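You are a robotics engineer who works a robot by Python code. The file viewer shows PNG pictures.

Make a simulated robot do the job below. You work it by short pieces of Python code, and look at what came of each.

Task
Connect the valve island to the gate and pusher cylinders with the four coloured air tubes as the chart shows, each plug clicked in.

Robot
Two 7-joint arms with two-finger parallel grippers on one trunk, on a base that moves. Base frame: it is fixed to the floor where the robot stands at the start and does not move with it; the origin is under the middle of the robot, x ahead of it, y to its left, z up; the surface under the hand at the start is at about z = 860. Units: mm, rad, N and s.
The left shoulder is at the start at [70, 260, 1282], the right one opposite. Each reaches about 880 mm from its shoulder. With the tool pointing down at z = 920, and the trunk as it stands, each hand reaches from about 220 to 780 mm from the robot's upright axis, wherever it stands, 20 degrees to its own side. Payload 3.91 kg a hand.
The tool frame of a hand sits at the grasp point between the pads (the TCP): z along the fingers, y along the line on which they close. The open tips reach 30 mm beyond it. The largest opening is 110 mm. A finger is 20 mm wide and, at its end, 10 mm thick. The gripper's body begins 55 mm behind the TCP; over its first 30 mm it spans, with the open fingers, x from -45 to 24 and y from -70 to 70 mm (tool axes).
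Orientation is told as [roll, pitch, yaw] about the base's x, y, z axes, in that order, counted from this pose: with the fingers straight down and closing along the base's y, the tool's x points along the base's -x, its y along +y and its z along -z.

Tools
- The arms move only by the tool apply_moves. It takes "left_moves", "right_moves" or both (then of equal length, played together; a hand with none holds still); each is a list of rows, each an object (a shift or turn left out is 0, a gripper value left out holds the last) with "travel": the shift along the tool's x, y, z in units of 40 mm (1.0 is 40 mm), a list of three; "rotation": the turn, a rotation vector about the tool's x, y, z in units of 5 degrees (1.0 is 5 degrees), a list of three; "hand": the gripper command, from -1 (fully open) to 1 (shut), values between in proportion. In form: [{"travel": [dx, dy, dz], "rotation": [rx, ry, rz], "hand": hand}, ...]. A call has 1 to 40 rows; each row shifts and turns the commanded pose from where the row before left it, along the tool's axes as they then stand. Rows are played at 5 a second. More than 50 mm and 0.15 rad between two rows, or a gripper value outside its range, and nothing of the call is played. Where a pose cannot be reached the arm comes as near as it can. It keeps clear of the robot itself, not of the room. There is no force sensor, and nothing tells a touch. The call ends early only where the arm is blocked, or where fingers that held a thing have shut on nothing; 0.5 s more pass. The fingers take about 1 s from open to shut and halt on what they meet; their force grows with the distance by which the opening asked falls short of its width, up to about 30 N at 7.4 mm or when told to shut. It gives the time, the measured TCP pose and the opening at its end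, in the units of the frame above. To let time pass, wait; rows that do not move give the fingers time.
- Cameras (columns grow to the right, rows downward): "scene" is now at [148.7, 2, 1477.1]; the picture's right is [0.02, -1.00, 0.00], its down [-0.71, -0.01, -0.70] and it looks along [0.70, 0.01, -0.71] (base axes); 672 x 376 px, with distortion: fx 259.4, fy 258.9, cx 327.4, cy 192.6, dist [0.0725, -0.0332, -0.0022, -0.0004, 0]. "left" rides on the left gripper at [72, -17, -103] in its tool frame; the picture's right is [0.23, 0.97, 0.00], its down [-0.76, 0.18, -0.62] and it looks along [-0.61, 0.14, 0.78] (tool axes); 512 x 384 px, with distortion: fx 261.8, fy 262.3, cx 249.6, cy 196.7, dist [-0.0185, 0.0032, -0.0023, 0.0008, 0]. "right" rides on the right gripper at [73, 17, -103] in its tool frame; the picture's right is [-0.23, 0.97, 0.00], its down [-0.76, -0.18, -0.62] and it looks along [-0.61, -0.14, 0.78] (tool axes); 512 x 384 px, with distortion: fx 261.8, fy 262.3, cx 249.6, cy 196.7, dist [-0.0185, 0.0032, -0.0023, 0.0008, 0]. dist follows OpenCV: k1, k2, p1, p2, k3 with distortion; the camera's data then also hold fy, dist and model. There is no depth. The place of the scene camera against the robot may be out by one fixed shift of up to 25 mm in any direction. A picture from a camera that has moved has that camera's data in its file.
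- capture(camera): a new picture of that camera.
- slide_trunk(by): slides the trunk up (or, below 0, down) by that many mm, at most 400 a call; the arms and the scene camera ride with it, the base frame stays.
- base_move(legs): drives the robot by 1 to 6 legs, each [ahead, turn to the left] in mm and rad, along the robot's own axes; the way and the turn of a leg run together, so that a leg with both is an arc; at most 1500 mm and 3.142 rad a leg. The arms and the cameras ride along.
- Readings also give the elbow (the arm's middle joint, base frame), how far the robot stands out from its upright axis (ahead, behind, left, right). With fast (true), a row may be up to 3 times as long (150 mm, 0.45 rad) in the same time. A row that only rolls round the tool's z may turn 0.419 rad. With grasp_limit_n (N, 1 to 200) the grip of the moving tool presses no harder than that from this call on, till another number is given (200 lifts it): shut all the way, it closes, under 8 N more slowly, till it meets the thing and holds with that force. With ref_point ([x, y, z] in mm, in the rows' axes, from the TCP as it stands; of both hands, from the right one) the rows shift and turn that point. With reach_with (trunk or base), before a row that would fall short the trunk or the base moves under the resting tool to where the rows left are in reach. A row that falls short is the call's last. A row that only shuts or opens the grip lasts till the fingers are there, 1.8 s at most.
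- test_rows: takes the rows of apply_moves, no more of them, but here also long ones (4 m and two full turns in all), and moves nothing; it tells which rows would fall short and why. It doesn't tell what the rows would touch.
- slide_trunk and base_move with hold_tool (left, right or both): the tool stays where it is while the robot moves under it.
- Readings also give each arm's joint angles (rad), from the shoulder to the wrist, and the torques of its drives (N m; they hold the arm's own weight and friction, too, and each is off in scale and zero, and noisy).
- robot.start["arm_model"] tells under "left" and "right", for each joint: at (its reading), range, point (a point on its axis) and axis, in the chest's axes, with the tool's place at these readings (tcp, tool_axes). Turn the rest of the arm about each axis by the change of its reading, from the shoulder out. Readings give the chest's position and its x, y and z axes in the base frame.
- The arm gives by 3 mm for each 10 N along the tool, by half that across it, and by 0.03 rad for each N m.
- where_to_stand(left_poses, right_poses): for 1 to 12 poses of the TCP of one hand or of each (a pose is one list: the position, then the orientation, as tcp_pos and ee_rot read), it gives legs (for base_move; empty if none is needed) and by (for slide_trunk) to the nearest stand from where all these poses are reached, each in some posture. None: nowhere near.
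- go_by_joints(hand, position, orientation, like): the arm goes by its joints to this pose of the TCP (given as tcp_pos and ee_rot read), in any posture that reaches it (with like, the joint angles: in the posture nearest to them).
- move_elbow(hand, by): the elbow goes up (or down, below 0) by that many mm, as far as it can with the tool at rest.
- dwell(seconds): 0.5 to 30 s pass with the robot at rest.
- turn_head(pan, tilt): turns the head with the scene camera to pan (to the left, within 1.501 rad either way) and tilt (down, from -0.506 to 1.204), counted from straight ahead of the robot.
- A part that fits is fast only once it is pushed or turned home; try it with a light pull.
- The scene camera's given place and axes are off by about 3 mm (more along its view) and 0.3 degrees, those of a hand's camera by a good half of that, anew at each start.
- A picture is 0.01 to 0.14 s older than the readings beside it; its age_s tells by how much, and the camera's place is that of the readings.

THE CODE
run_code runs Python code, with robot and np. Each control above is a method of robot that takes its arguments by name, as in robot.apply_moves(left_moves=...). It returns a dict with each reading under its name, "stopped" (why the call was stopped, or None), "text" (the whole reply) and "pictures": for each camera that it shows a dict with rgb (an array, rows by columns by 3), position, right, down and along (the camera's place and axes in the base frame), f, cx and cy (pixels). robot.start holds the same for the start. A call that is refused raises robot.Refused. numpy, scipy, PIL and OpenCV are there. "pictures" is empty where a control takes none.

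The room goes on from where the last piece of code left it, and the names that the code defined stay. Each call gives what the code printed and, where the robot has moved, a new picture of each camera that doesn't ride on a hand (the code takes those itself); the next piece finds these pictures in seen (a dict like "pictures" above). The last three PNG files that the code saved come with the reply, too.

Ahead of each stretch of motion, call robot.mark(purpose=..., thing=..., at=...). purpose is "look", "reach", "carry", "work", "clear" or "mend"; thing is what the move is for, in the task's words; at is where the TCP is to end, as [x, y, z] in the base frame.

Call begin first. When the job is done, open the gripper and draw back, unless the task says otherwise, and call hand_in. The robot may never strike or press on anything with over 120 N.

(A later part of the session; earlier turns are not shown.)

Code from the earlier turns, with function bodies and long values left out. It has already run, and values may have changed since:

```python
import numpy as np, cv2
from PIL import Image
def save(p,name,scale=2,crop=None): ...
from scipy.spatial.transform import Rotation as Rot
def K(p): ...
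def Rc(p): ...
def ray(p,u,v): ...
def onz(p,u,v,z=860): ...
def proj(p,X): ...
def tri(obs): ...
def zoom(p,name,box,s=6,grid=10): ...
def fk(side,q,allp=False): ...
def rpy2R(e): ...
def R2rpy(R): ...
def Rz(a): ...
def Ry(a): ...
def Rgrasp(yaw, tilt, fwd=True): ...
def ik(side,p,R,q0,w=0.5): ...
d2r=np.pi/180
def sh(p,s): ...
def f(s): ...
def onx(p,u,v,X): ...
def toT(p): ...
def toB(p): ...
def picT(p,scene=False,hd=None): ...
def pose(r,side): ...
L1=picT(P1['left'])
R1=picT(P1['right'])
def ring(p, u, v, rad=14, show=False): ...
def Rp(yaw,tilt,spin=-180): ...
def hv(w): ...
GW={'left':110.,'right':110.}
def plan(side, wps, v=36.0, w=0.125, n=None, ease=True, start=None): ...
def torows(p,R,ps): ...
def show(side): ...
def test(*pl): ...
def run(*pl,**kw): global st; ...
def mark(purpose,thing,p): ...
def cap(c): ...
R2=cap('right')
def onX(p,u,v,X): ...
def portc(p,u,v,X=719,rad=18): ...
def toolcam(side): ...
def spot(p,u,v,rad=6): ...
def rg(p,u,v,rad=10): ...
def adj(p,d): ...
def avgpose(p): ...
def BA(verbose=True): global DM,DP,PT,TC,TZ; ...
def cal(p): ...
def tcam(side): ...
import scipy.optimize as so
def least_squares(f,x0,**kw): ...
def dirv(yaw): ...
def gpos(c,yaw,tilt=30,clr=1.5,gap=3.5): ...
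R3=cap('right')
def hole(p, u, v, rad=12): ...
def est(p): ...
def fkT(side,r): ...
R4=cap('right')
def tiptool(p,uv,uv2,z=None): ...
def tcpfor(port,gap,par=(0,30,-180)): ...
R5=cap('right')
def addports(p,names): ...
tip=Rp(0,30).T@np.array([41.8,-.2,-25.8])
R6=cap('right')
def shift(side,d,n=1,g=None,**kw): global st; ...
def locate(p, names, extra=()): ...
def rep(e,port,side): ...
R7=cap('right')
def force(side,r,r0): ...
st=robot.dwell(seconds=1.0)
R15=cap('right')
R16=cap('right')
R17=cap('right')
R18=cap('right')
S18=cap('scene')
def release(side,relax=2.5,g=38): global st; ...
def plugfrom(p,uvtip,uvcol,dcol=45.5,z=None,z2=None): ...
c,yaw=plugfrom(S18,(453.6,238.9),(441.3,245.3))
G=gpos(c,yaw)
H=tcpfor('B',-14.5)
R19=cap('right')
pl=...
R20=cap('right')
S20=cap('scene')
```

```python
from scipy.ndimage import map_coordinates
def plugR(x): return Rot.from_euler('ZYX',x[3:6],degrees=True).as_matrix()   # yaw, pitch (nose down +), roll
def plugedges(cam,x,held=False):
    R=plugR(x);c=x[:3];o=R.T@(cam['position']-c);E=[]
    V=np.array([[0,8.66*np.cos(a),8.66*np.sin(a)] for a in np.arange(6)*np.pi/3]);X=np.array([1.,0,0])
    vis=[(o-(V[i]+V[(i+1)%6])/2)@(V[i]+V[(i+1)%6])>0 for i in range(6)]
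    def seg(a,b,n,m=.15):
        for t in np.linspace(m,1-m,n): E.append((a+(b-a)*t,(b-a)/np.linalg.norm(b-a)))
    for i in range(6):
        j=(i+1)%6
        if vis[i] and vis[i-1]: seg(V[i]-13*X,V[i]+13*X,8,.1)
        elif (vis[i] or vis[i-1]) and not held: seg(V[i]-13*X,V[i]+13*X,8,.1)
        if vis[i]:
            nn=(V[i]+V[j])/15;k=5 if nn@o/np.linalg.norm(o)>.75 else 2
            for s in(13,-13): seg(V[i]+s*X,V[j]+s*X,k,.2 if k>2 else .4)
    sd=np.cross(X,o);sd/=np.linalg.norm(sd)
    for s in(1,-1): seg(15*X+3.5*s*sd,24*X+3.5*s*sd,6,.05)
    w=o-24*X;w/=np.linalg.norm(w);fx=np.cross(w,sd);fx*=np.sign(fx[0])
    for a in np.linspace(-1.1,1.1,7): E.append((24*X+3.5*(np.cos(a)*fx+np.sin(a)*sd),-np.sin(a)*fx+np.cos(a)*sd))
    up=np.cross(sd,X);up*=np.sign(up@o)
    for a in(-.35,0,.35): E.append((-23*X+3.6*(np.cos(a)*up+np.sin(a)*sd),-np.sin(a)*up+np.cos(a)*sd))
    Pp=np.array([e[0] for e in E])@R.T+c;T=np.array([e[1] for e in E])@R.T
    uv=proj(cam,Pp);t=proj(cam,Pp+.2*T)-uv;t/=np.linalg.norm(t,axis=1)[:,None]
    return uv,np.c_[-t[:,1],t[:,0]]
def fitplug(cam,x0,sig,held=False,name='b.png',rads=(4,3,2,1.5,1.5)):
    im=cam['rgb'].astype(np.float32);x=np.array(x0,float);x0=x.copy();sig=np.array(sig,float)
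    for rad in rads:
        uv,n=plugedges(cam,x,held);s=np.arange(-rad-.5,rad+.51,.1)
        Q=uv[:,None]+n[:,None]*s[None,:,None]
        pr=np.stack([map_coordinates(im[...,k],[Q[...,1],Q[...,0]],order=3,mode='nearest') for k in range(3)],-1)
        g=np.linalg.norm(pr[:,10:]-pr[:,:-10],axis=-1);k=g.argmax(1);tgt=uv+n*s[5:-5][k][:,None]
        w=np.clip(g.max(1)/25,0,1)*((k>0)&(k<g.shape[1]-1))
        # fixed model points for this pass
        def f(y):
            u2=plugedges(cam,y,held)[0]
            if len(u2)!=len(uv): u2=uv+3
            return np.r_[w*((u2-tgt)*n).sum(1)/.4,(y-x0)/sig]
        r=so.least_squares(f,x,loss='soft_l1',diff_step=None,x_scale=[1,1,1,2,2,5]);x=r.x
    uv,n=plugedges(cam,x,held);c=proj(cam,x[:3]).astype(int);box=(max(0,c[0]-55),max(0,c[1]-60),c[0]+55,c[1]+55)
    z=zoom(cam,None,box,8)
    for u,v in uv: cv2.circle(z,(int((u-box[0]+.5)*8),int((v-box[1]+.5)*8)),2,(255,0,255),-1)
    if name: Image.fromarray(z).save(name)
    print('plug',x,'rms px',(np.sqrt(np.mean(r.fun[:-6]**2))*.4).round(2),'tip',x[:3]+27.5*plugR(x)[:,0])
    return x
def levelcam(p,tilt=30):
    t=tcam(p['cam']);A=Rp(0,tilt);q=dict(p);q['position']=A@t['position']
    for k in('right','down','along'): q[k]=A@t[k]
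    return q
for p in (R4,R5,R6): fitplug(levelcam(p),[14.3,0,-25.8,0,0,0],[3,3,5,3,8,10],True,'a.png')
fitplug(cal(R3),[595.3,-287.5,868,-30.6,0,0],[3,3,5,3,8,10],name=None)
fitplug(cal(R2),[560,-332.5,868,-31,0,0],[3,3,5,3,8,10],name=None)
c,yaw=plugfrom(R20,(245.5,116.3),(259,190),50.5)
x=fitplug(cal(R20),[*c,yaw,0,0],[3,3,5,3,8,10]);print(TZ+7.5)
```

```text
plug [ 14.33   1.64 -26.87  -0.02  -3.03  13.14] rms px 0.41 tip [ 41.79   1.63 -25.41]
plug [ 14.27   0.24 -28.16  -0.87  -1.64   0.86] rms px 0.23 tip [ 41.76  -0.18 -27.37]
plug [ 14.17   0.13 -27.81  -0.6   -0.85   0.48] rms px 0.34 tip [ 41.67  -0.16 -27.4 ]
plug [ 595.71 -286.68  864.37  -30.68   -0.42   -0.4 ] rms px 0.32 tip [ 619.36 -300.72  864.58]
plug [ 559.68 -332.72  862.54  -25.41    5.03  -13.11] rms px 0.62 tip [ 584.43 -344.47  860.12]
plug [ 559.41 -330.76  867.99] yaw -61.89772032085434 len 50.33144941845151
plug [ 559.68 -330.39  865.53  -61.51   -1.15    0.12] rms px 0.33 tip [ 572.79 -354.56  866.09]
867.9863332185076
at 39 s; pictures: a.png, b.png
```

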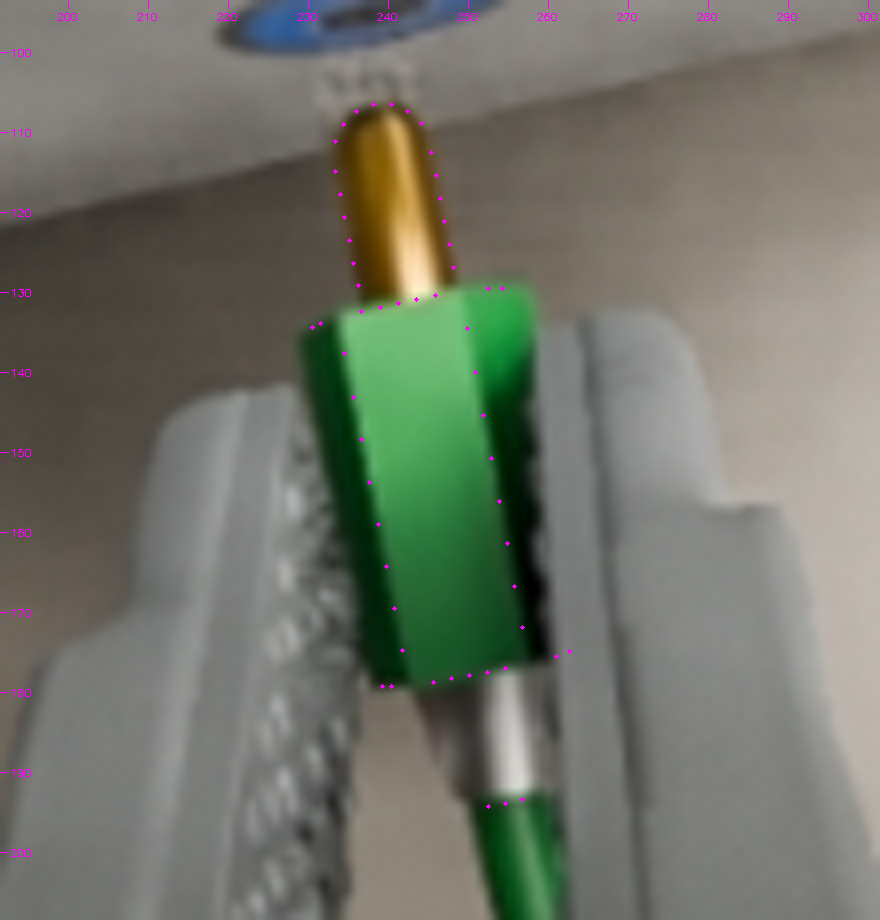

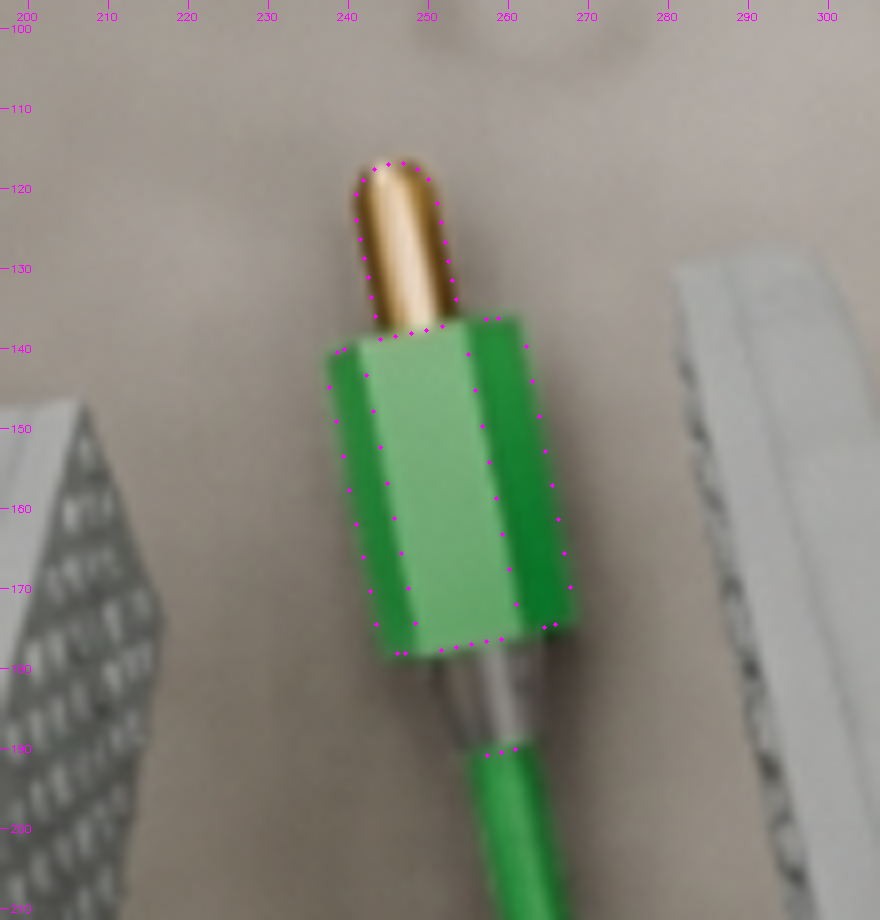

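```python
DIM=np.array([13,8.66,3.5,24,22.5])
def plugedges(cam,x,held=False,dim=None):
    hl,hr,sr,tc,ce=DIM if dim is None else dim
    R=plugR(x);c=x[:3];o=R.T@(cam['position']-c);E=[]
    V=np.array([[0,hr*np.cos(a),hr*np.sin(a)] for a in np.arange(6)*np.pi/3]);X=np.array([1.,0,0])
    N=[(V[i]+V[(i+1)%6])/hr/1.732 for i in range(6)]
    vis=[(o-N[i]*7.5)@N[i]>0 for i in range(6)]
    def seg(a,b,n,m=.15):
        for t in np.linspace(m,1-m,n): E.append((a+(b-a)*t,(b-a)/np.linalg.norm(b-a)))
    for i in range(6):
        j=(i+1)%6
        if vis[i] and vis[i-1]: seg(V[i]-hl*X,V[i]+hl*X,8,.1)
        elif (vis[i] or vis[i-1]) and not held: seg(V[i]-hl*X,V[i]+hl*X,8,.1)
        if vis[i]:
            k=5 if N[i]@o/np.linalg.norm(o)>.72 else 2
            for s in((hl,-hl) if k>2 or not held else (hl,)): seg(V[i]+s*X,V[j]+s*X,k,.2 if k>2 else .4)
    sd=np.cross(X,o);sd/=np.linalg.norm(sd)
    for s in(1,-1): seg(15*X+sr*s*sd,tc*X+sr*s*sd,6,.05)
    w=o-tc*X;w/=np.linalg.norm(w);fx=np.cross(w,sd);fx*=np.sign(fx[0])
    for a in np.linspace(-1.1,1.1,7): E.append((tc*X+sr*(np.cos(a)*fx+np.sin(a)*sd),-np.sin(a)*fx+np.cos(a)*sd))
    up=np.cross(sd,X);up*=np.sign(up@o)
    for a in(-.5,-.25,0,.25,.5): E.append((-ce*X+3.6*(np.cos(a)*up+np.sin(a)*sd),-np.sin(a)*up+np.cos(a)*sd))
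    Pp=np.array([e[0] for e in E])@R.T+c;T=np.array([e[1] for e in E])@R.T
    uv=proj(cam,Pp);t=proj(cam,Pp+.2*T)-uv;t/=np.linalg.norm(t,axis=1)[:,None]
    return uv,np.c_[-t[:,1],t[:,0]]
def targets(cam,x,held,rad):
    im=cam['rgb'].astype(np.float32);uv,n=plugedges(cam,x,held);s=np.arange(-rad-.5,rad+.51,.1)
    Q=uv[:,None]+n[:,None]*s[None,:,None]
    pr=np.stack([map_coordinates(im[...,k],[Q[...,1],Q[...,0]],order=3,mode='nearest') for k in range(3)],-1)
    g=np.linalg.norm(pr[:,10:]-pr[:,:-10],axis=-1);k=g.argmax(1)
    return uv+n*s[5:-5][k][:,None],n,np.clip(g.max(1)/25,0,1)*((k>0)&(k<g.shape[1]-1))
sets=[[levelcam(p),np.array([14.2,.1,-25.8,-.6,0,0]),True] for p in(R4,R5,R6,R7)]+[[cal(R3),np.array([595.3,-287.3,868,-30.7,0,0]),False],[cal(R20),np.array([559.4,-330.6,868,-61.5,0,0]),False]]
for it in range(3):
    T=[targets(*s,1.3) for s in sets]
    def f(y):
        out=[]
        for i,(s,(t,n,w)) in enumerate(zip(sets,T)):
            x=s[1].copy();x[[0,1,3]]+=y[5+3*i:8+3*i];out.append(w*((plugedges(s[0],x,s[2],y[:5])[0]-t)*n).sum(1)/.4)
        return np.concatenate(out)
    y=so.least_squares(f,np.r_[DIM,np.zeros(18)],loss='soft_l1').x;DIM=y[:5]
    for i,s in enumerate(sets): s[1][[0,1,3]]+=y[5+3*i:8+3*i]
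print(DIM)
for s in sets: fitplug(s[0],s[1],[3,3,5,3,8,10],s[2],None,(1.5,1.3,1.3))
x=sets[-1][1];yaw=x[3];G=gpos(x[:3],yaw,clr=1.0,gap=3.8)
mark('reach','other plug of the green air tube',G)
pl=plan('right',[(G,(yaw,30,-180),30)],v=14,start=est(R20));pl['rows'].append(dict(hand=1.0));pl['g']=0
run(pl)
R21=cap('right');xt=fitplug(levelcam(R21),[14.3,0,-25,0,0,0],[3,1,5,2,8,5],True,'a.png',(3,2,1.5,1.3,1.3));print(est(R21)[0][2]-TZ-7.5,fkT('right',st)[0])
```

```text
[12.96  8.55  3.38 23.98 22.07]
plug [ 13.95  -0.11 -25.4   -0.41   0.22   1.09] rms px 0.23 tip [ 41.45  -0.3  -25.5 ]
plug [ 14.02  -0.06 -25.82  -0.66  -0.22   0.75] rms px 0.15 tip [ 41.52  -0.37 -25.71]
plug [ 13.96  -0.07 -25.81  -0.5    0.4    0.78] rms px 0.24 tip [ 41.46  -0.31 -26.01]
plug [ 13.98  -0.12 -25.76  -0.46   0.07   0.44] rms px 0.18 tip [ 41.48  -0.34 -25.8 ]
plug [ 595.35 -286.78  867.16  -30.48    1.76   -0.32] rms px 0.28 tip [ 619.04 -300.72  866.32]
plug [ 559.35 -330.35  867.96  -61.34    0.31   -0.13] rms px 0.25 tip [ 572.54 -354.48  867.82]
right t 40.9 p [ 555.9  -317.88  890.8 ] roterr deg [-0.02 -0.13  0.16] grip 15.6 q [ 1.62  0.31 -2.31  1.63 -1.24 -0.35  0.87] tau [22.32 -0.51  4.66 -1.08 -0.76 -0.38  0.01] chest 1280.6 stopped None
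  miss [ 3.47 -0.22 -1.67]
plug [ 14.05  -0.14 -23.41  -0.08  -0.3    0.1 ] rms px 0.17 tip [ 41.55  -0.18 -23.26]
22.745668783677957 [ 554.27 -318.09  889.26]
at 41 s; pictures: scene, a.png
```

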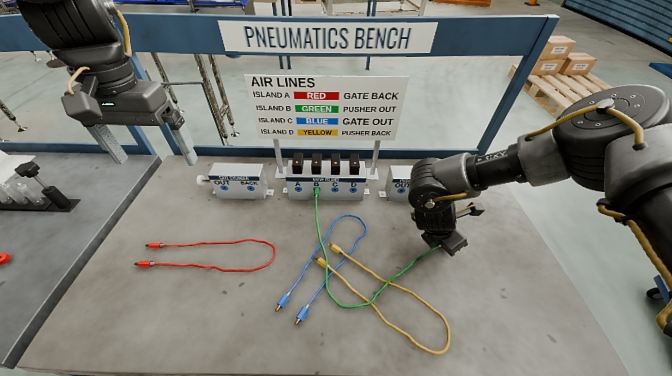

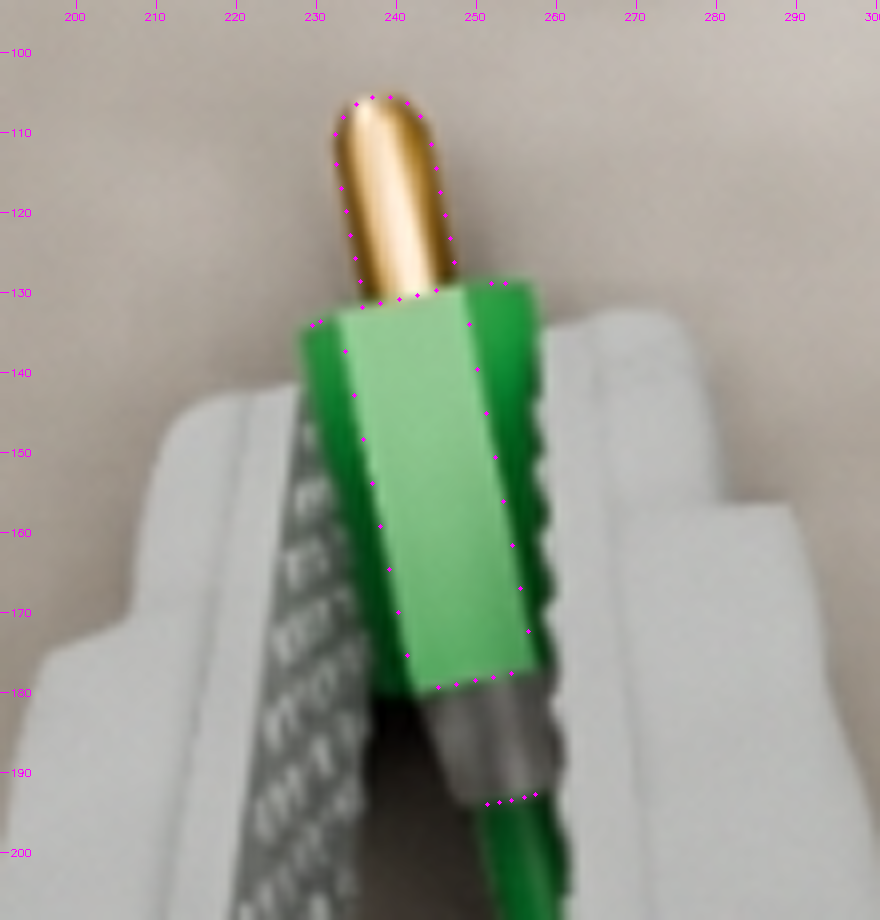

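```python
def settip(xt,tilt=30):
    global tip
    tip=Rp(0,tilt).T@(xt[:3]+27.5*plugR(xt)[:,0])
settip(xt);e=est(R21);par=(0,30,-180)
mark('carry','green air tube plug to pusher cylinder port OUT',tcpfor('PO',-14.5))
pl=plan('right',[(e[0]+[3,3,28],(yaw+2,30,-180),0),([595,-262,950],(-22,30,-180),0),(tcpfor('PO',42),par,0),(tcpfor('PO',22),par,0)],start=e,v=26);run(pl)
R22=cap('right');save(R22,'a.png')
xt=fitplug(levelcam(R22),xt,[3,1,3,2,5,5],True,'b.png',(2,1.5,1.3,1.3));settip(xt)
e=locate(R22,['PO','PB']);rep(e,'PO','right')
```

```text
right t 44.1 p [ 652.37 -231.08  933.8 ] roterr deg [-0.05  0.15 -0.17] grip 15.6 q [ 1.66  0.43 -2.17  1.57 -0.78 -0.39 -0.47] tau [23.91 -0.83  7.21 -1.02  0.33 -0.56  0.09] chest 1280.8 stopped None
  miss [-0.94  0.79 -0.44]
plug [ 14.02  -0.07 -23.73  -0.51  -0.76   0.59] rms px 0.15 tip [ 41.51  -0.31 -23.36]
fit [ 0.52  1.88 -0.12 -0.48  0.05  0.46] [-0.11 -0.02  0.13  0.12]
tcp [ 650.93 -231.65  934.67] rot [-0.06  0.27 -0.21] tip-port [-24.53  -0.1    0.13] fk [ 651.99 -232.55  932.54]
at 44 s; pictures: scene, a.png, b.png
```

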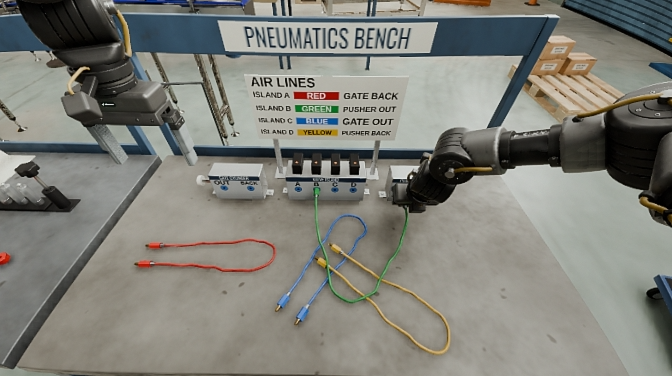

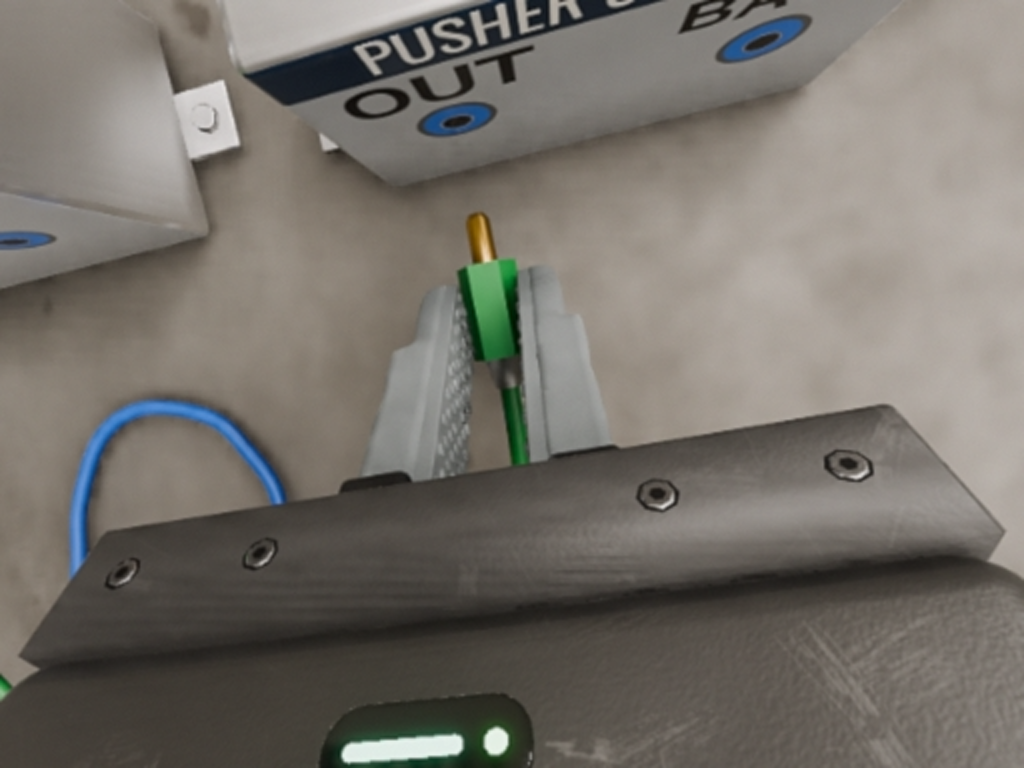

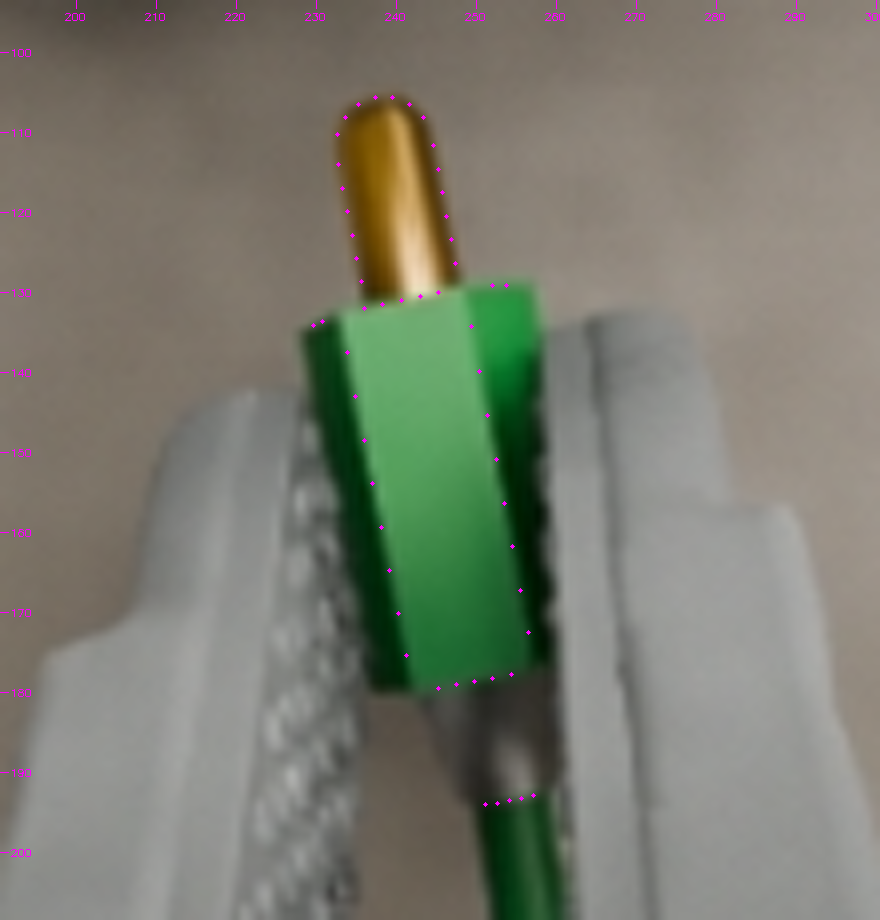

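```python
def approach(side,e,port,gap=4.):
    d=PT[port]-[gap,0,0]-(e[0]+e[1]@tip)
    shift(side,[d*[.35,.6,.6],d*[.4,.4,.4],d*[.25,0,0]])
approach('right',e,'PO')
R23=cap('right');save(R23,'a.png');zoom(R23,'b.png',(195,65,295,165),8)
e=locate(R23,['PO','PB','D']);rep(e,'PO','right')
```

```text
right t 45.0 p [ 672.95 -230.7   933.4 ] roterr deg [-0.15  0.32 -0.22] grip 15.6 q [ 1.64  0.41 -2.16  1.47 -0.77 -0.34 -0.52] tau [23.95 -0.94  6.95 -1.52  0.54 -0.49 -0.01] chest 1280.8 stopped None
fit [ 1.14  1.09 -2.17 -0.28 -1.17  0.68] [ 0.35 -0.12 -0.05  0.15 -0.28  0.02]
tcp [ 672.22 -231.54  934.49] rot [-0.02  0.34 -0.28] tip-port [-3.27 -0.02 -0.1 ] fk [ 673.38 -232.46  931.26]
at 45 s; pictures: scene, a.png, b.png
```

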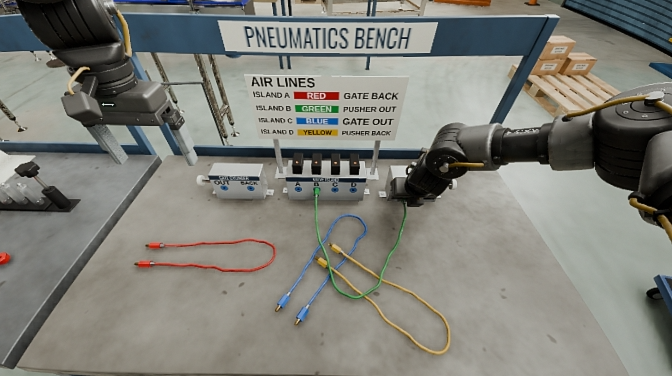

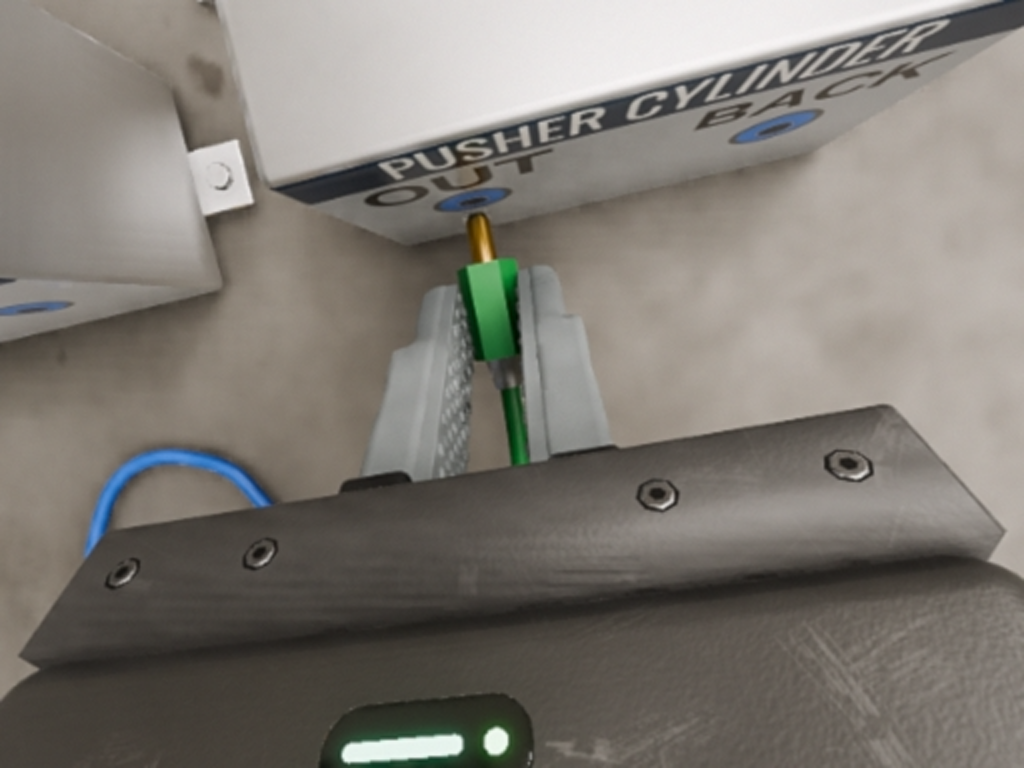

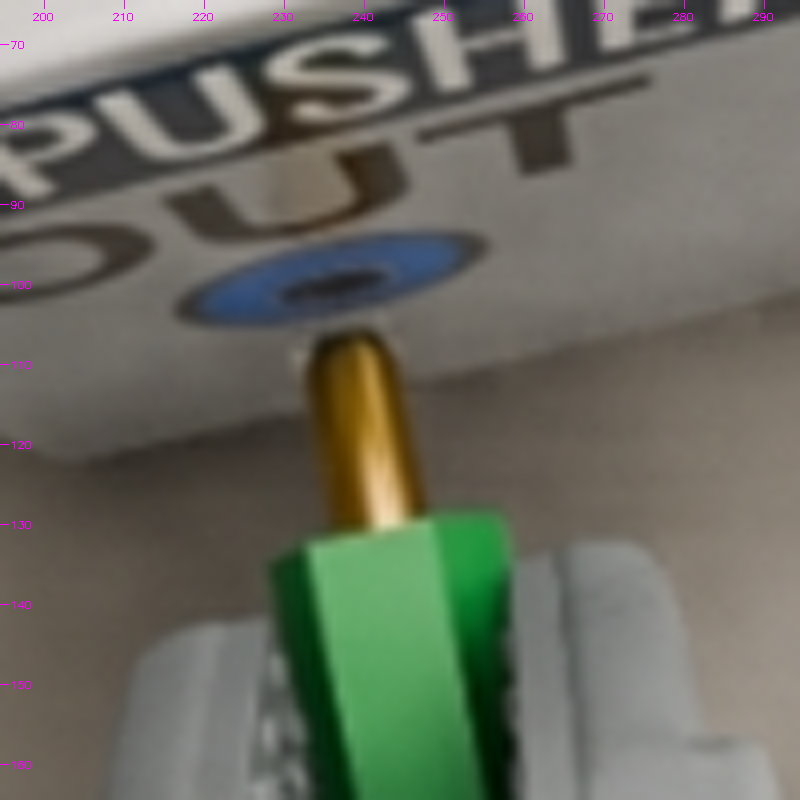

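```python
def press(side,e,port,depth=24.):
    global st0
    st0=st;d=PT[port]-(e[0]+e[1]@tip)
    shift(side,[d,[5,0,0],[6,0,0],[6,0,0],[depth-20,0,0],[3,0,0]])
    p=cap(side);F=force(side,st,st0);print('force',F);return p,F
def pull(side,d=12.5):
    shift(side,[[-d*.55,0,0],[-d*.45,0,0]]);p=cap(side);F=force(side,st,st0);print('force',F);return p,F
def pair(ps,name='b.png',box=(215,100,285,205),s=8): Image.fromarray(np.hstack([zoom(p,None,box,s) for p in ps])).save(name)
mark('work','green air tube plug pressed home in pusher port OUT',tcpfor('PO',-14.5))
R24,F=press('right',e,'PO');pair([R23,R24])
```

```text
right t 46.6 p [ 692.31 -230.79  933.4 ] roterr deg [-0.35  1.01 -0.05] grip 15.6 q [ 1.65  0.36 -2.19  1.36 -0.75 -0.24 -0.55] tau [31.07 -0.82  8.89 -7.    2.87 -3.01  0.08] chest 1278.5 stopped None
force [15.87  0.6   0.66]
at 47 s; pictures: scene, b.png
```

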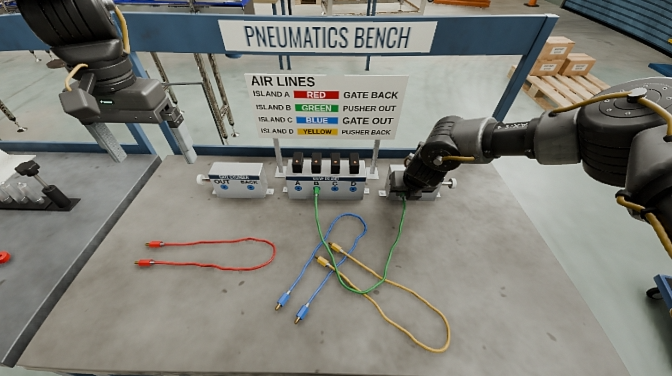

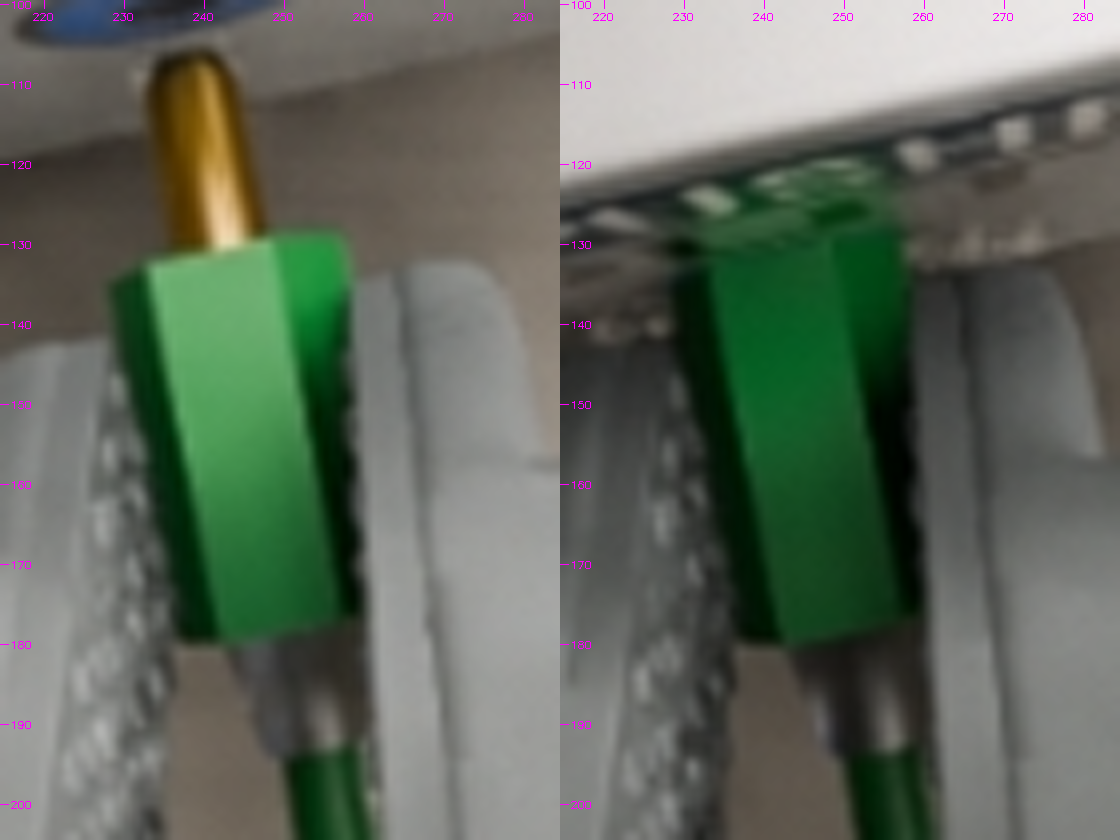

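```python
mark('work','light pull on the green plug in pusher port OUT',tcpfor('PO',-14.5))
R25,F=pull('right',12);pair([R24,R25])
S25=cap('scene');zoom(S25,'a.png',(290,225,380,305),12)
```

```text
right t 47.4 p [ 691.44 -231.36  934.  ] roterr deg [-0.05 -0.14 -0.17] grip 15.6 q [ 1.66  0.38 -2.19  1.41 -0.74 -0.29 -0.53] tau [23.45 -0.85  6.38  0.63 -0.34  0.63  0.1 ] chest 1279.7 stopped None
force [-8.62 -0.29  3.49]
at 47 s; pictures: scene, b.png, a.png
```

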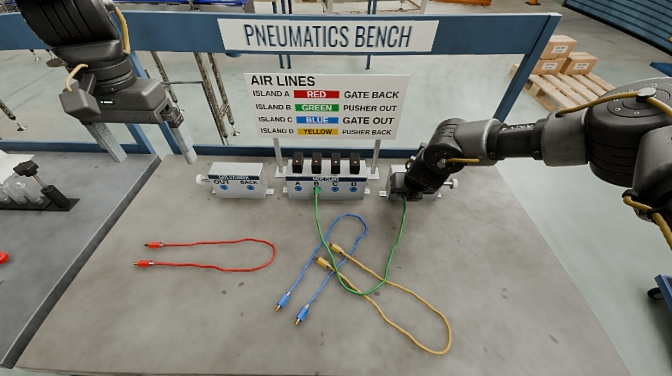

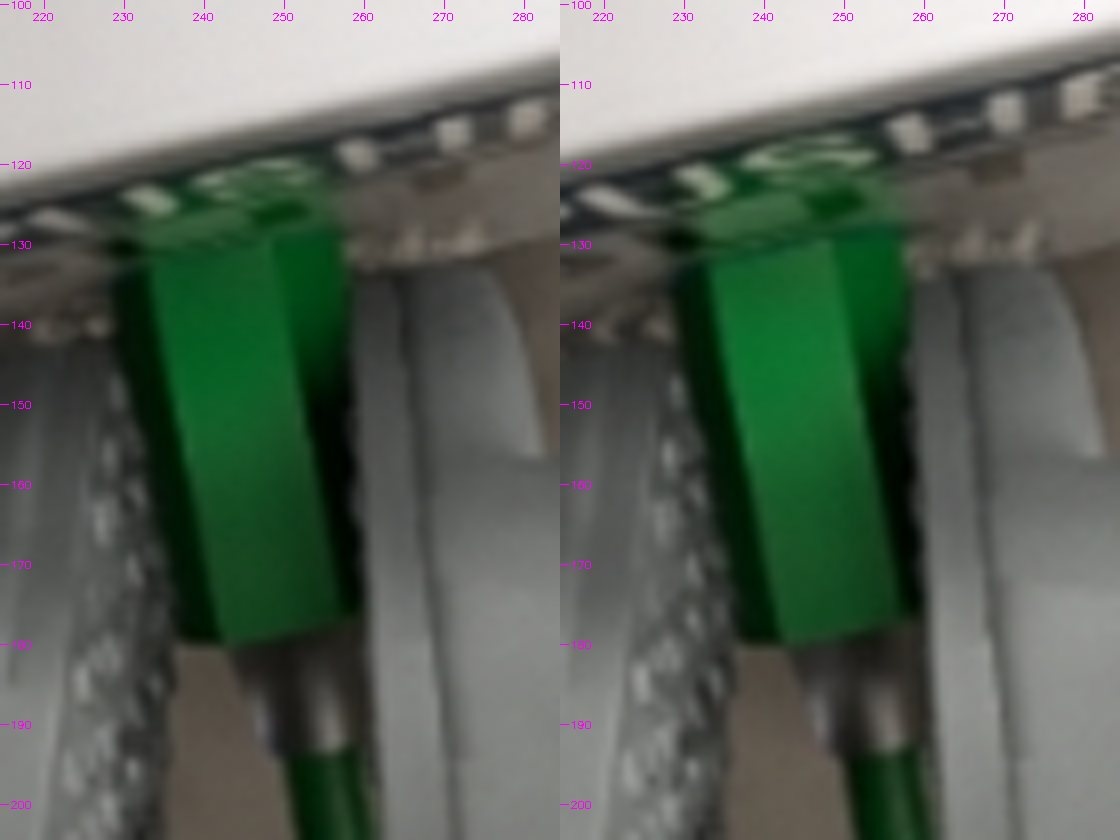

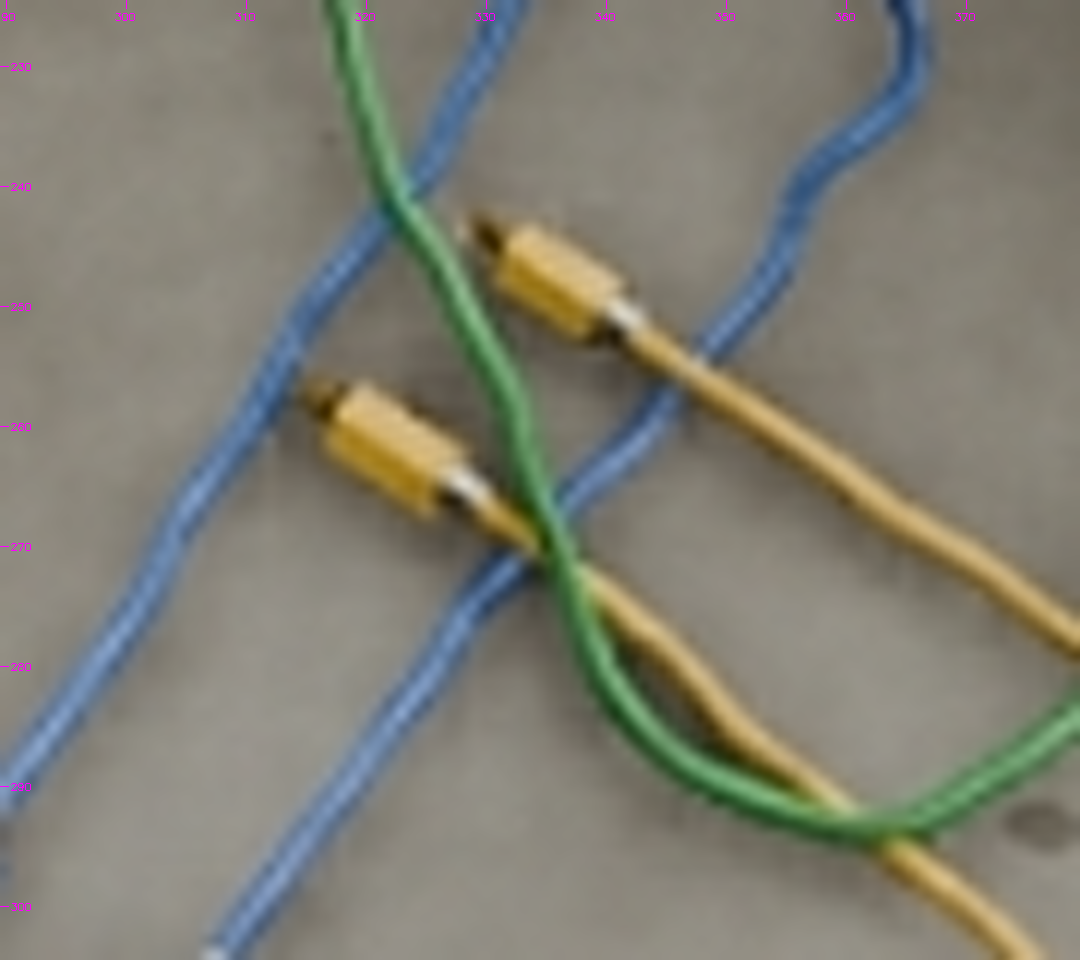

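```python
print(tri([(cal(R1),327.3,145.8),(cal(L1),40.7,27.7)]),PT['y2'],TZ)
c,yaw=plugfrom(S25,(328.6,242.7),(341.5,251),z=TZ+5,z2=TZ+12.5)
def gpose(x,dz=24.5,dx=14.2):
    R=Rot.from_euler('ZY',x[3:5],degrees=True).as_matrix();return x[:3]+R@[-dx,0,dz]
x=np.array([c[0],c[1],TZ+9.5,yaw,9,0]);G=gpose(x);print(G)
H=tcpfor('PO',-14.5)
mark('clear','green air tube plug in pusher port OUT',H+[-20,0,35])
release('right',3.)
R26=cap('right')
mark('reach','yellow air tube plug',G)
pl=plan('right',[(H+[-20,0,35],(0,30,-180),38),([600,-160,990],(22,26,-180),32),(G+[0,-8,68],(yaw-2,21,-180),26),(G+[0,0,30],(yaw,21,-180),25)],v=32)
run(pl)
R27=cap('right');save(R27,'a.png');Image.fromarray(np.hstack([zoom(R26,None,(215,90,275,210),8),zoom(R27,None,(195,100,305,220),8)])).save('b.png')
```

```text
(array([550.87, -14.46, 867.8 ]), [array([-0.05,  0.24]), array([ 0.12, -0.28])]) [521.83 -49.51 873.6 ] 860.4863332185076
plug [535.41 -36.89 869.24] yaw 49.15713709127263 len 46.03466953828063
[528.74 -44.6  896.41]
right t 48.3 p [ 692.1  -230.12  934.  ] roterr deg [-0.1   0.44 -0.37] grip 37.6 q [ 1.65  0.37 -2.19  1.39 -0.74 -0.27 -0.54] tau [24.79 -0.92  6.64 -2.    0.41 -0.36  0.  ] chest 1279.9 stopped None
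right t 51.2 p [527.74 -47.33 924.5 ] roterr deg [ 0.19 -0.17  0.16] grip 25.8 q [ 1.66  0.19 -2.15  1.76 -0.71 -0.25 -0.93] tau [22.16  0.53  7.36 -0.34  0.6  -0.25 -0.01] chest 1284.6 stopped None
  miss [-1.01 -2.72 -1.91]
at 51 s; pictures: scene, a.png, b.png
```

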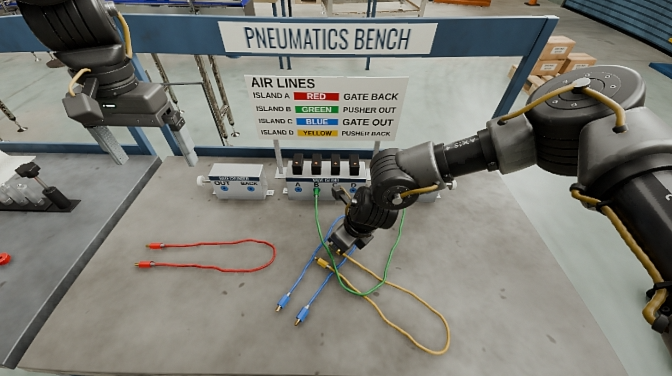

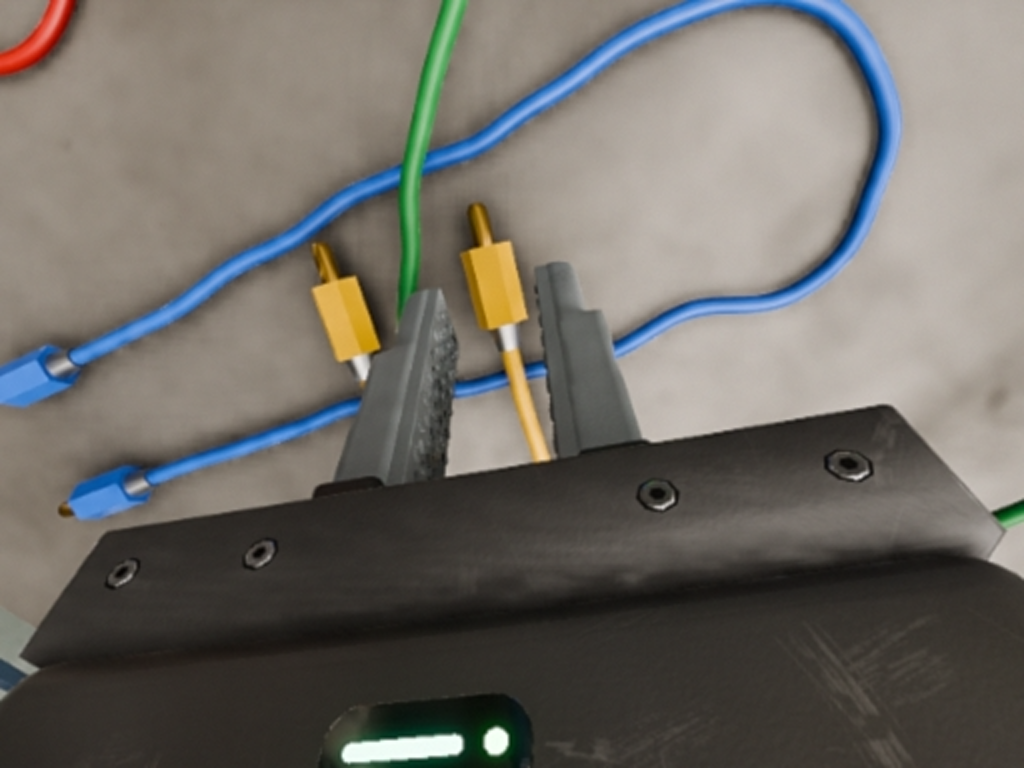

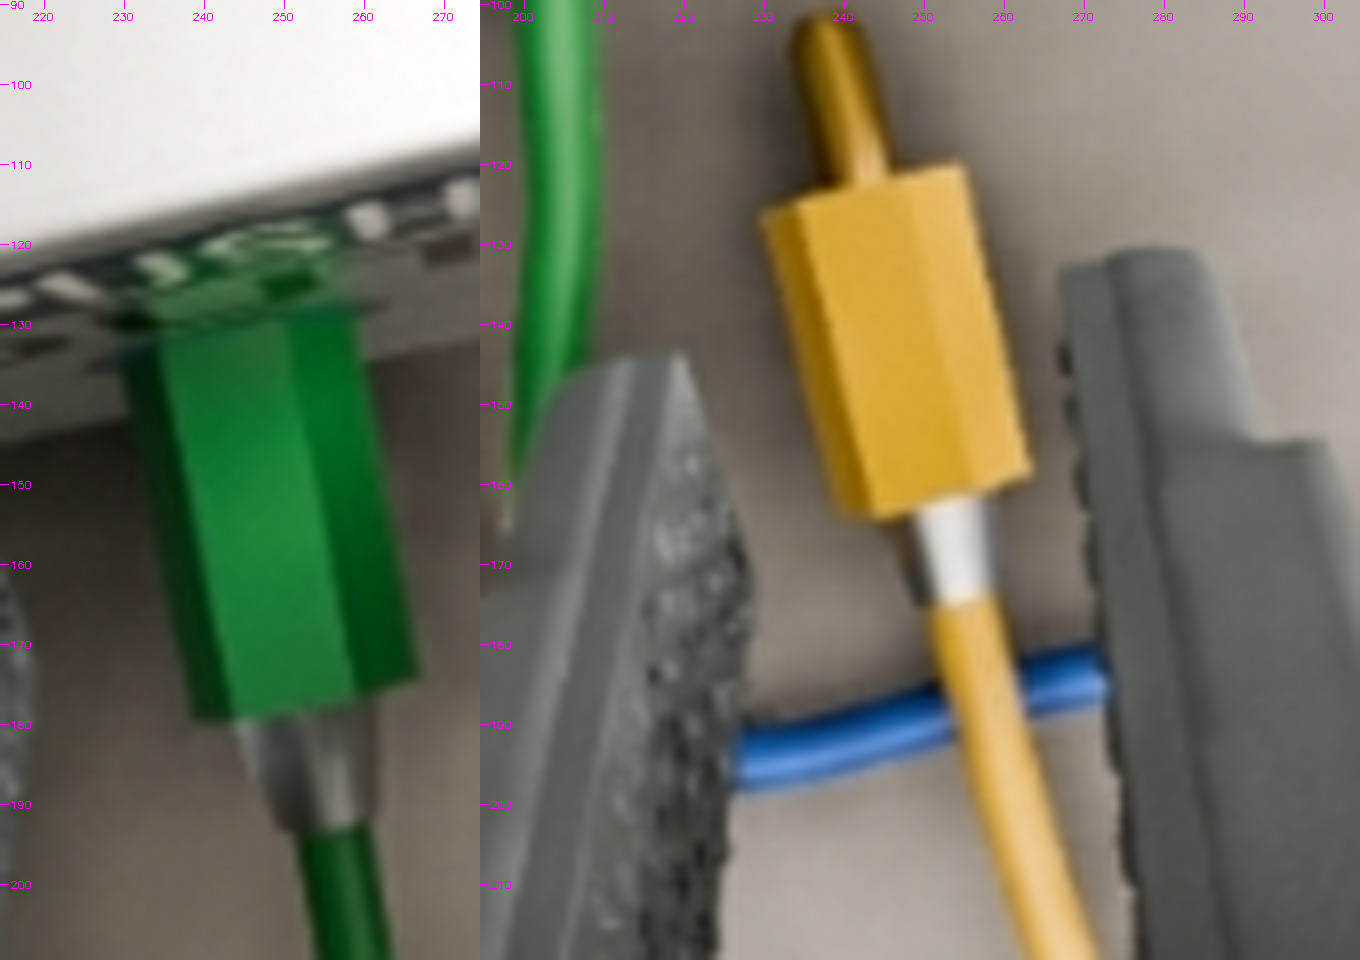

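```python
c,yaw=plugfrom(R27,(237,101),(255,175),49.6,z=TZ+6.5,z2=TZ+10)
x=fitplug(cal(R27),[c[0],c[1],TZ+8.5,yaw,4,0],[3,3,3,3,10,10],False,'b.png',(2,1.5,1.3,1.3))
c1,y1=plugfrom(R27,(158.3,121),(183.5,191),49.6,z=TZ+6.5,z2=TZ+10)
x1=fitplug(cal(R27),[c1[0],c1[1],TZ+8.5,y1,4,0],[3,3,3,3,10,10],False,'a.png',(2,1.5,1.3,1.3))
for uv in((205,122),(203.5,145),(201.5,160)): print(Rz(-x[3]*d2r)@(onz(cal(R27),*uv,TZ+7)-x[:3]))
print(tri([(cal(R27),253.3,168.5),(cal(S25),341.5,251)]),tri([(cal(R27),238.2,106),(cal(S25),329.6,243.7)]))
```

```text
plug [534.07 -35.87 868.74] yaw 51.41462673600325 len 50.142115936779085
plug [534.28 -35.39 869.61  50.9    2.94  -0.5 ] rms px 0.16 tip [551.6  -14.08 868.2 ]
plug [491.82  -1.1  868.74] yaw 54.36227807904504 len 51.09167477508499
plug [493.28  -0.93 870.24  54.46   3.78  -1.96] rms px 0.33 tip [509.23  21.4  868.43]
[19.55 24.55 -2.13]
[ 5.1  30.01 -2.13]
[-4.59 34.45 -2.13]
(array([523.59, -49.94, 873.04]), [array([0.63, 0.47]), array([-0.22,  0.01])]) (array([549.2 , -17.82, 867.42]), [array([1.19, 1.26]), array([-0.41, -0.08])])
at 51 s; pictures: b.png, a.png
```

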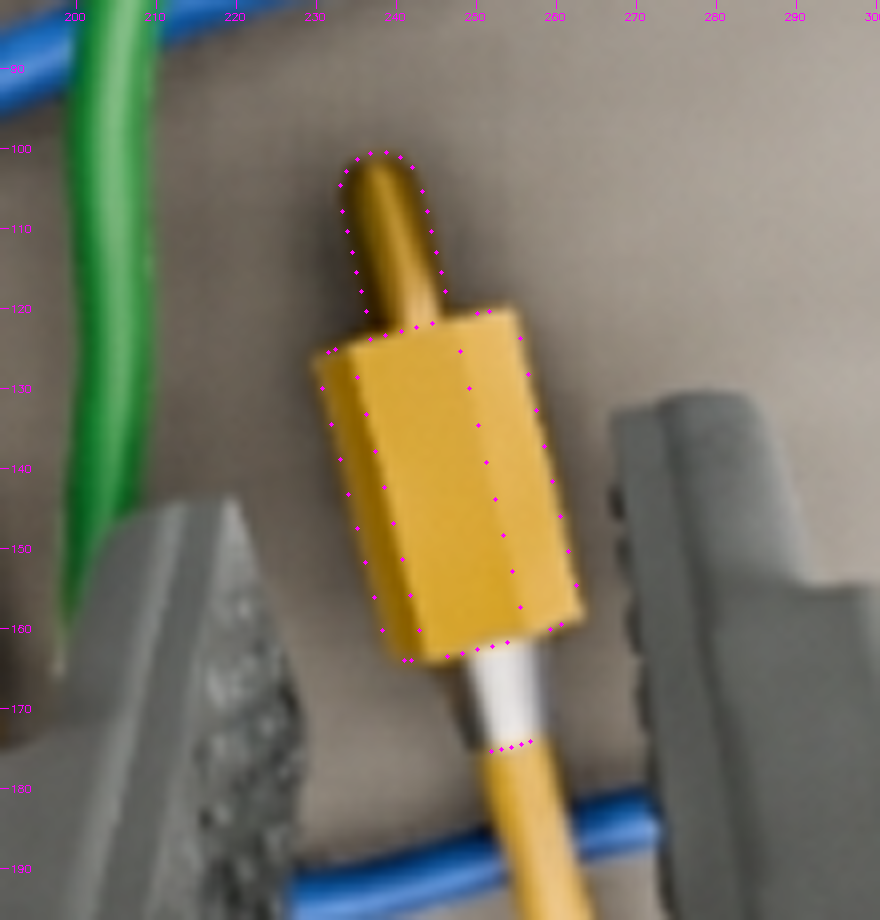

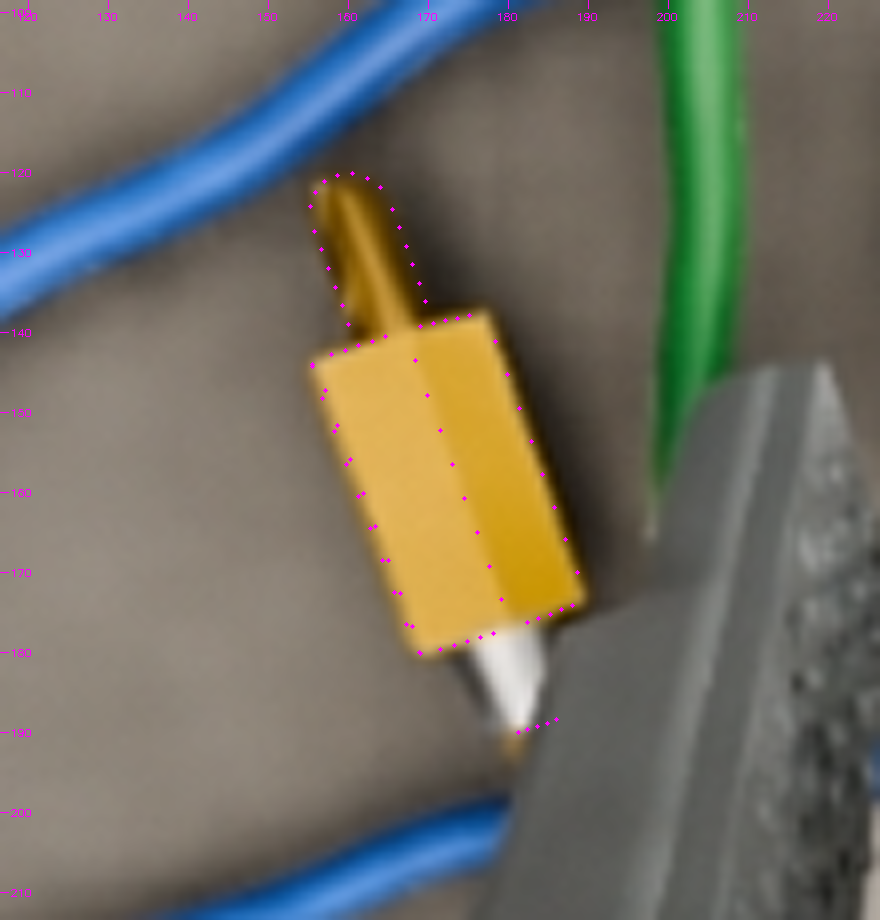

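```python
def grasp(side,p,x,g=28,dz=25.,T=30):
    G=gpose(x,dz);a=(x[3],T-x[4],-180)
    pl=plan(side,[(G+[0,0,14],a,g),(G,a,g)],v=14,start=est(p));pl['rows'].append(dict(hand=1.0));pl['g']=0
    run(pl);q=cap(side)
    best=None
    for dx in(12,14,16):
        x0=[dx,0,-25,0,0,0];t,n,w=targets(levelcam(q),np.array(x0,float),True,2)
        if best is None or w.sum()>best[0]: best=(w.sum(),x0)
    xt=fitplug(levelcam(q),best[1],[3,1,5,2,8,5],True,'a.png',(3,2,1.5,1.3,1.3));print('height',est(q)[0][2]-TZ-7.5)
    return q,xt
x[4]=3.5
mark('reach','yellow air tube plug',gpose(x))
R28,xt=grasp('right',R27,x,25,24.5);save(R28,'b.png')
```

```text
right t 52.9 p [527.51 -46.24 895.5 ] roterr deg [-0.38 -0.15  0.25] grip 15.6 q [ 1.58  0.23 -2.17  1.76 -0.58 -0.35 -1.06] tau [21.37 -0.98  7.21 -0.07  0.72 -0.14  0.05] chest 1284.5 stopped None
  miss [ 1.23 -1.02  0.57]
plug [ 14.15  -0.27 -26.77  -0.93  -1.07   0.7 ] rms px 0.22 tip [ 41.65  -0.71 -26.25]
height 27.038077890317368
at 53 s; pictures: scene, a.png, b.png
```

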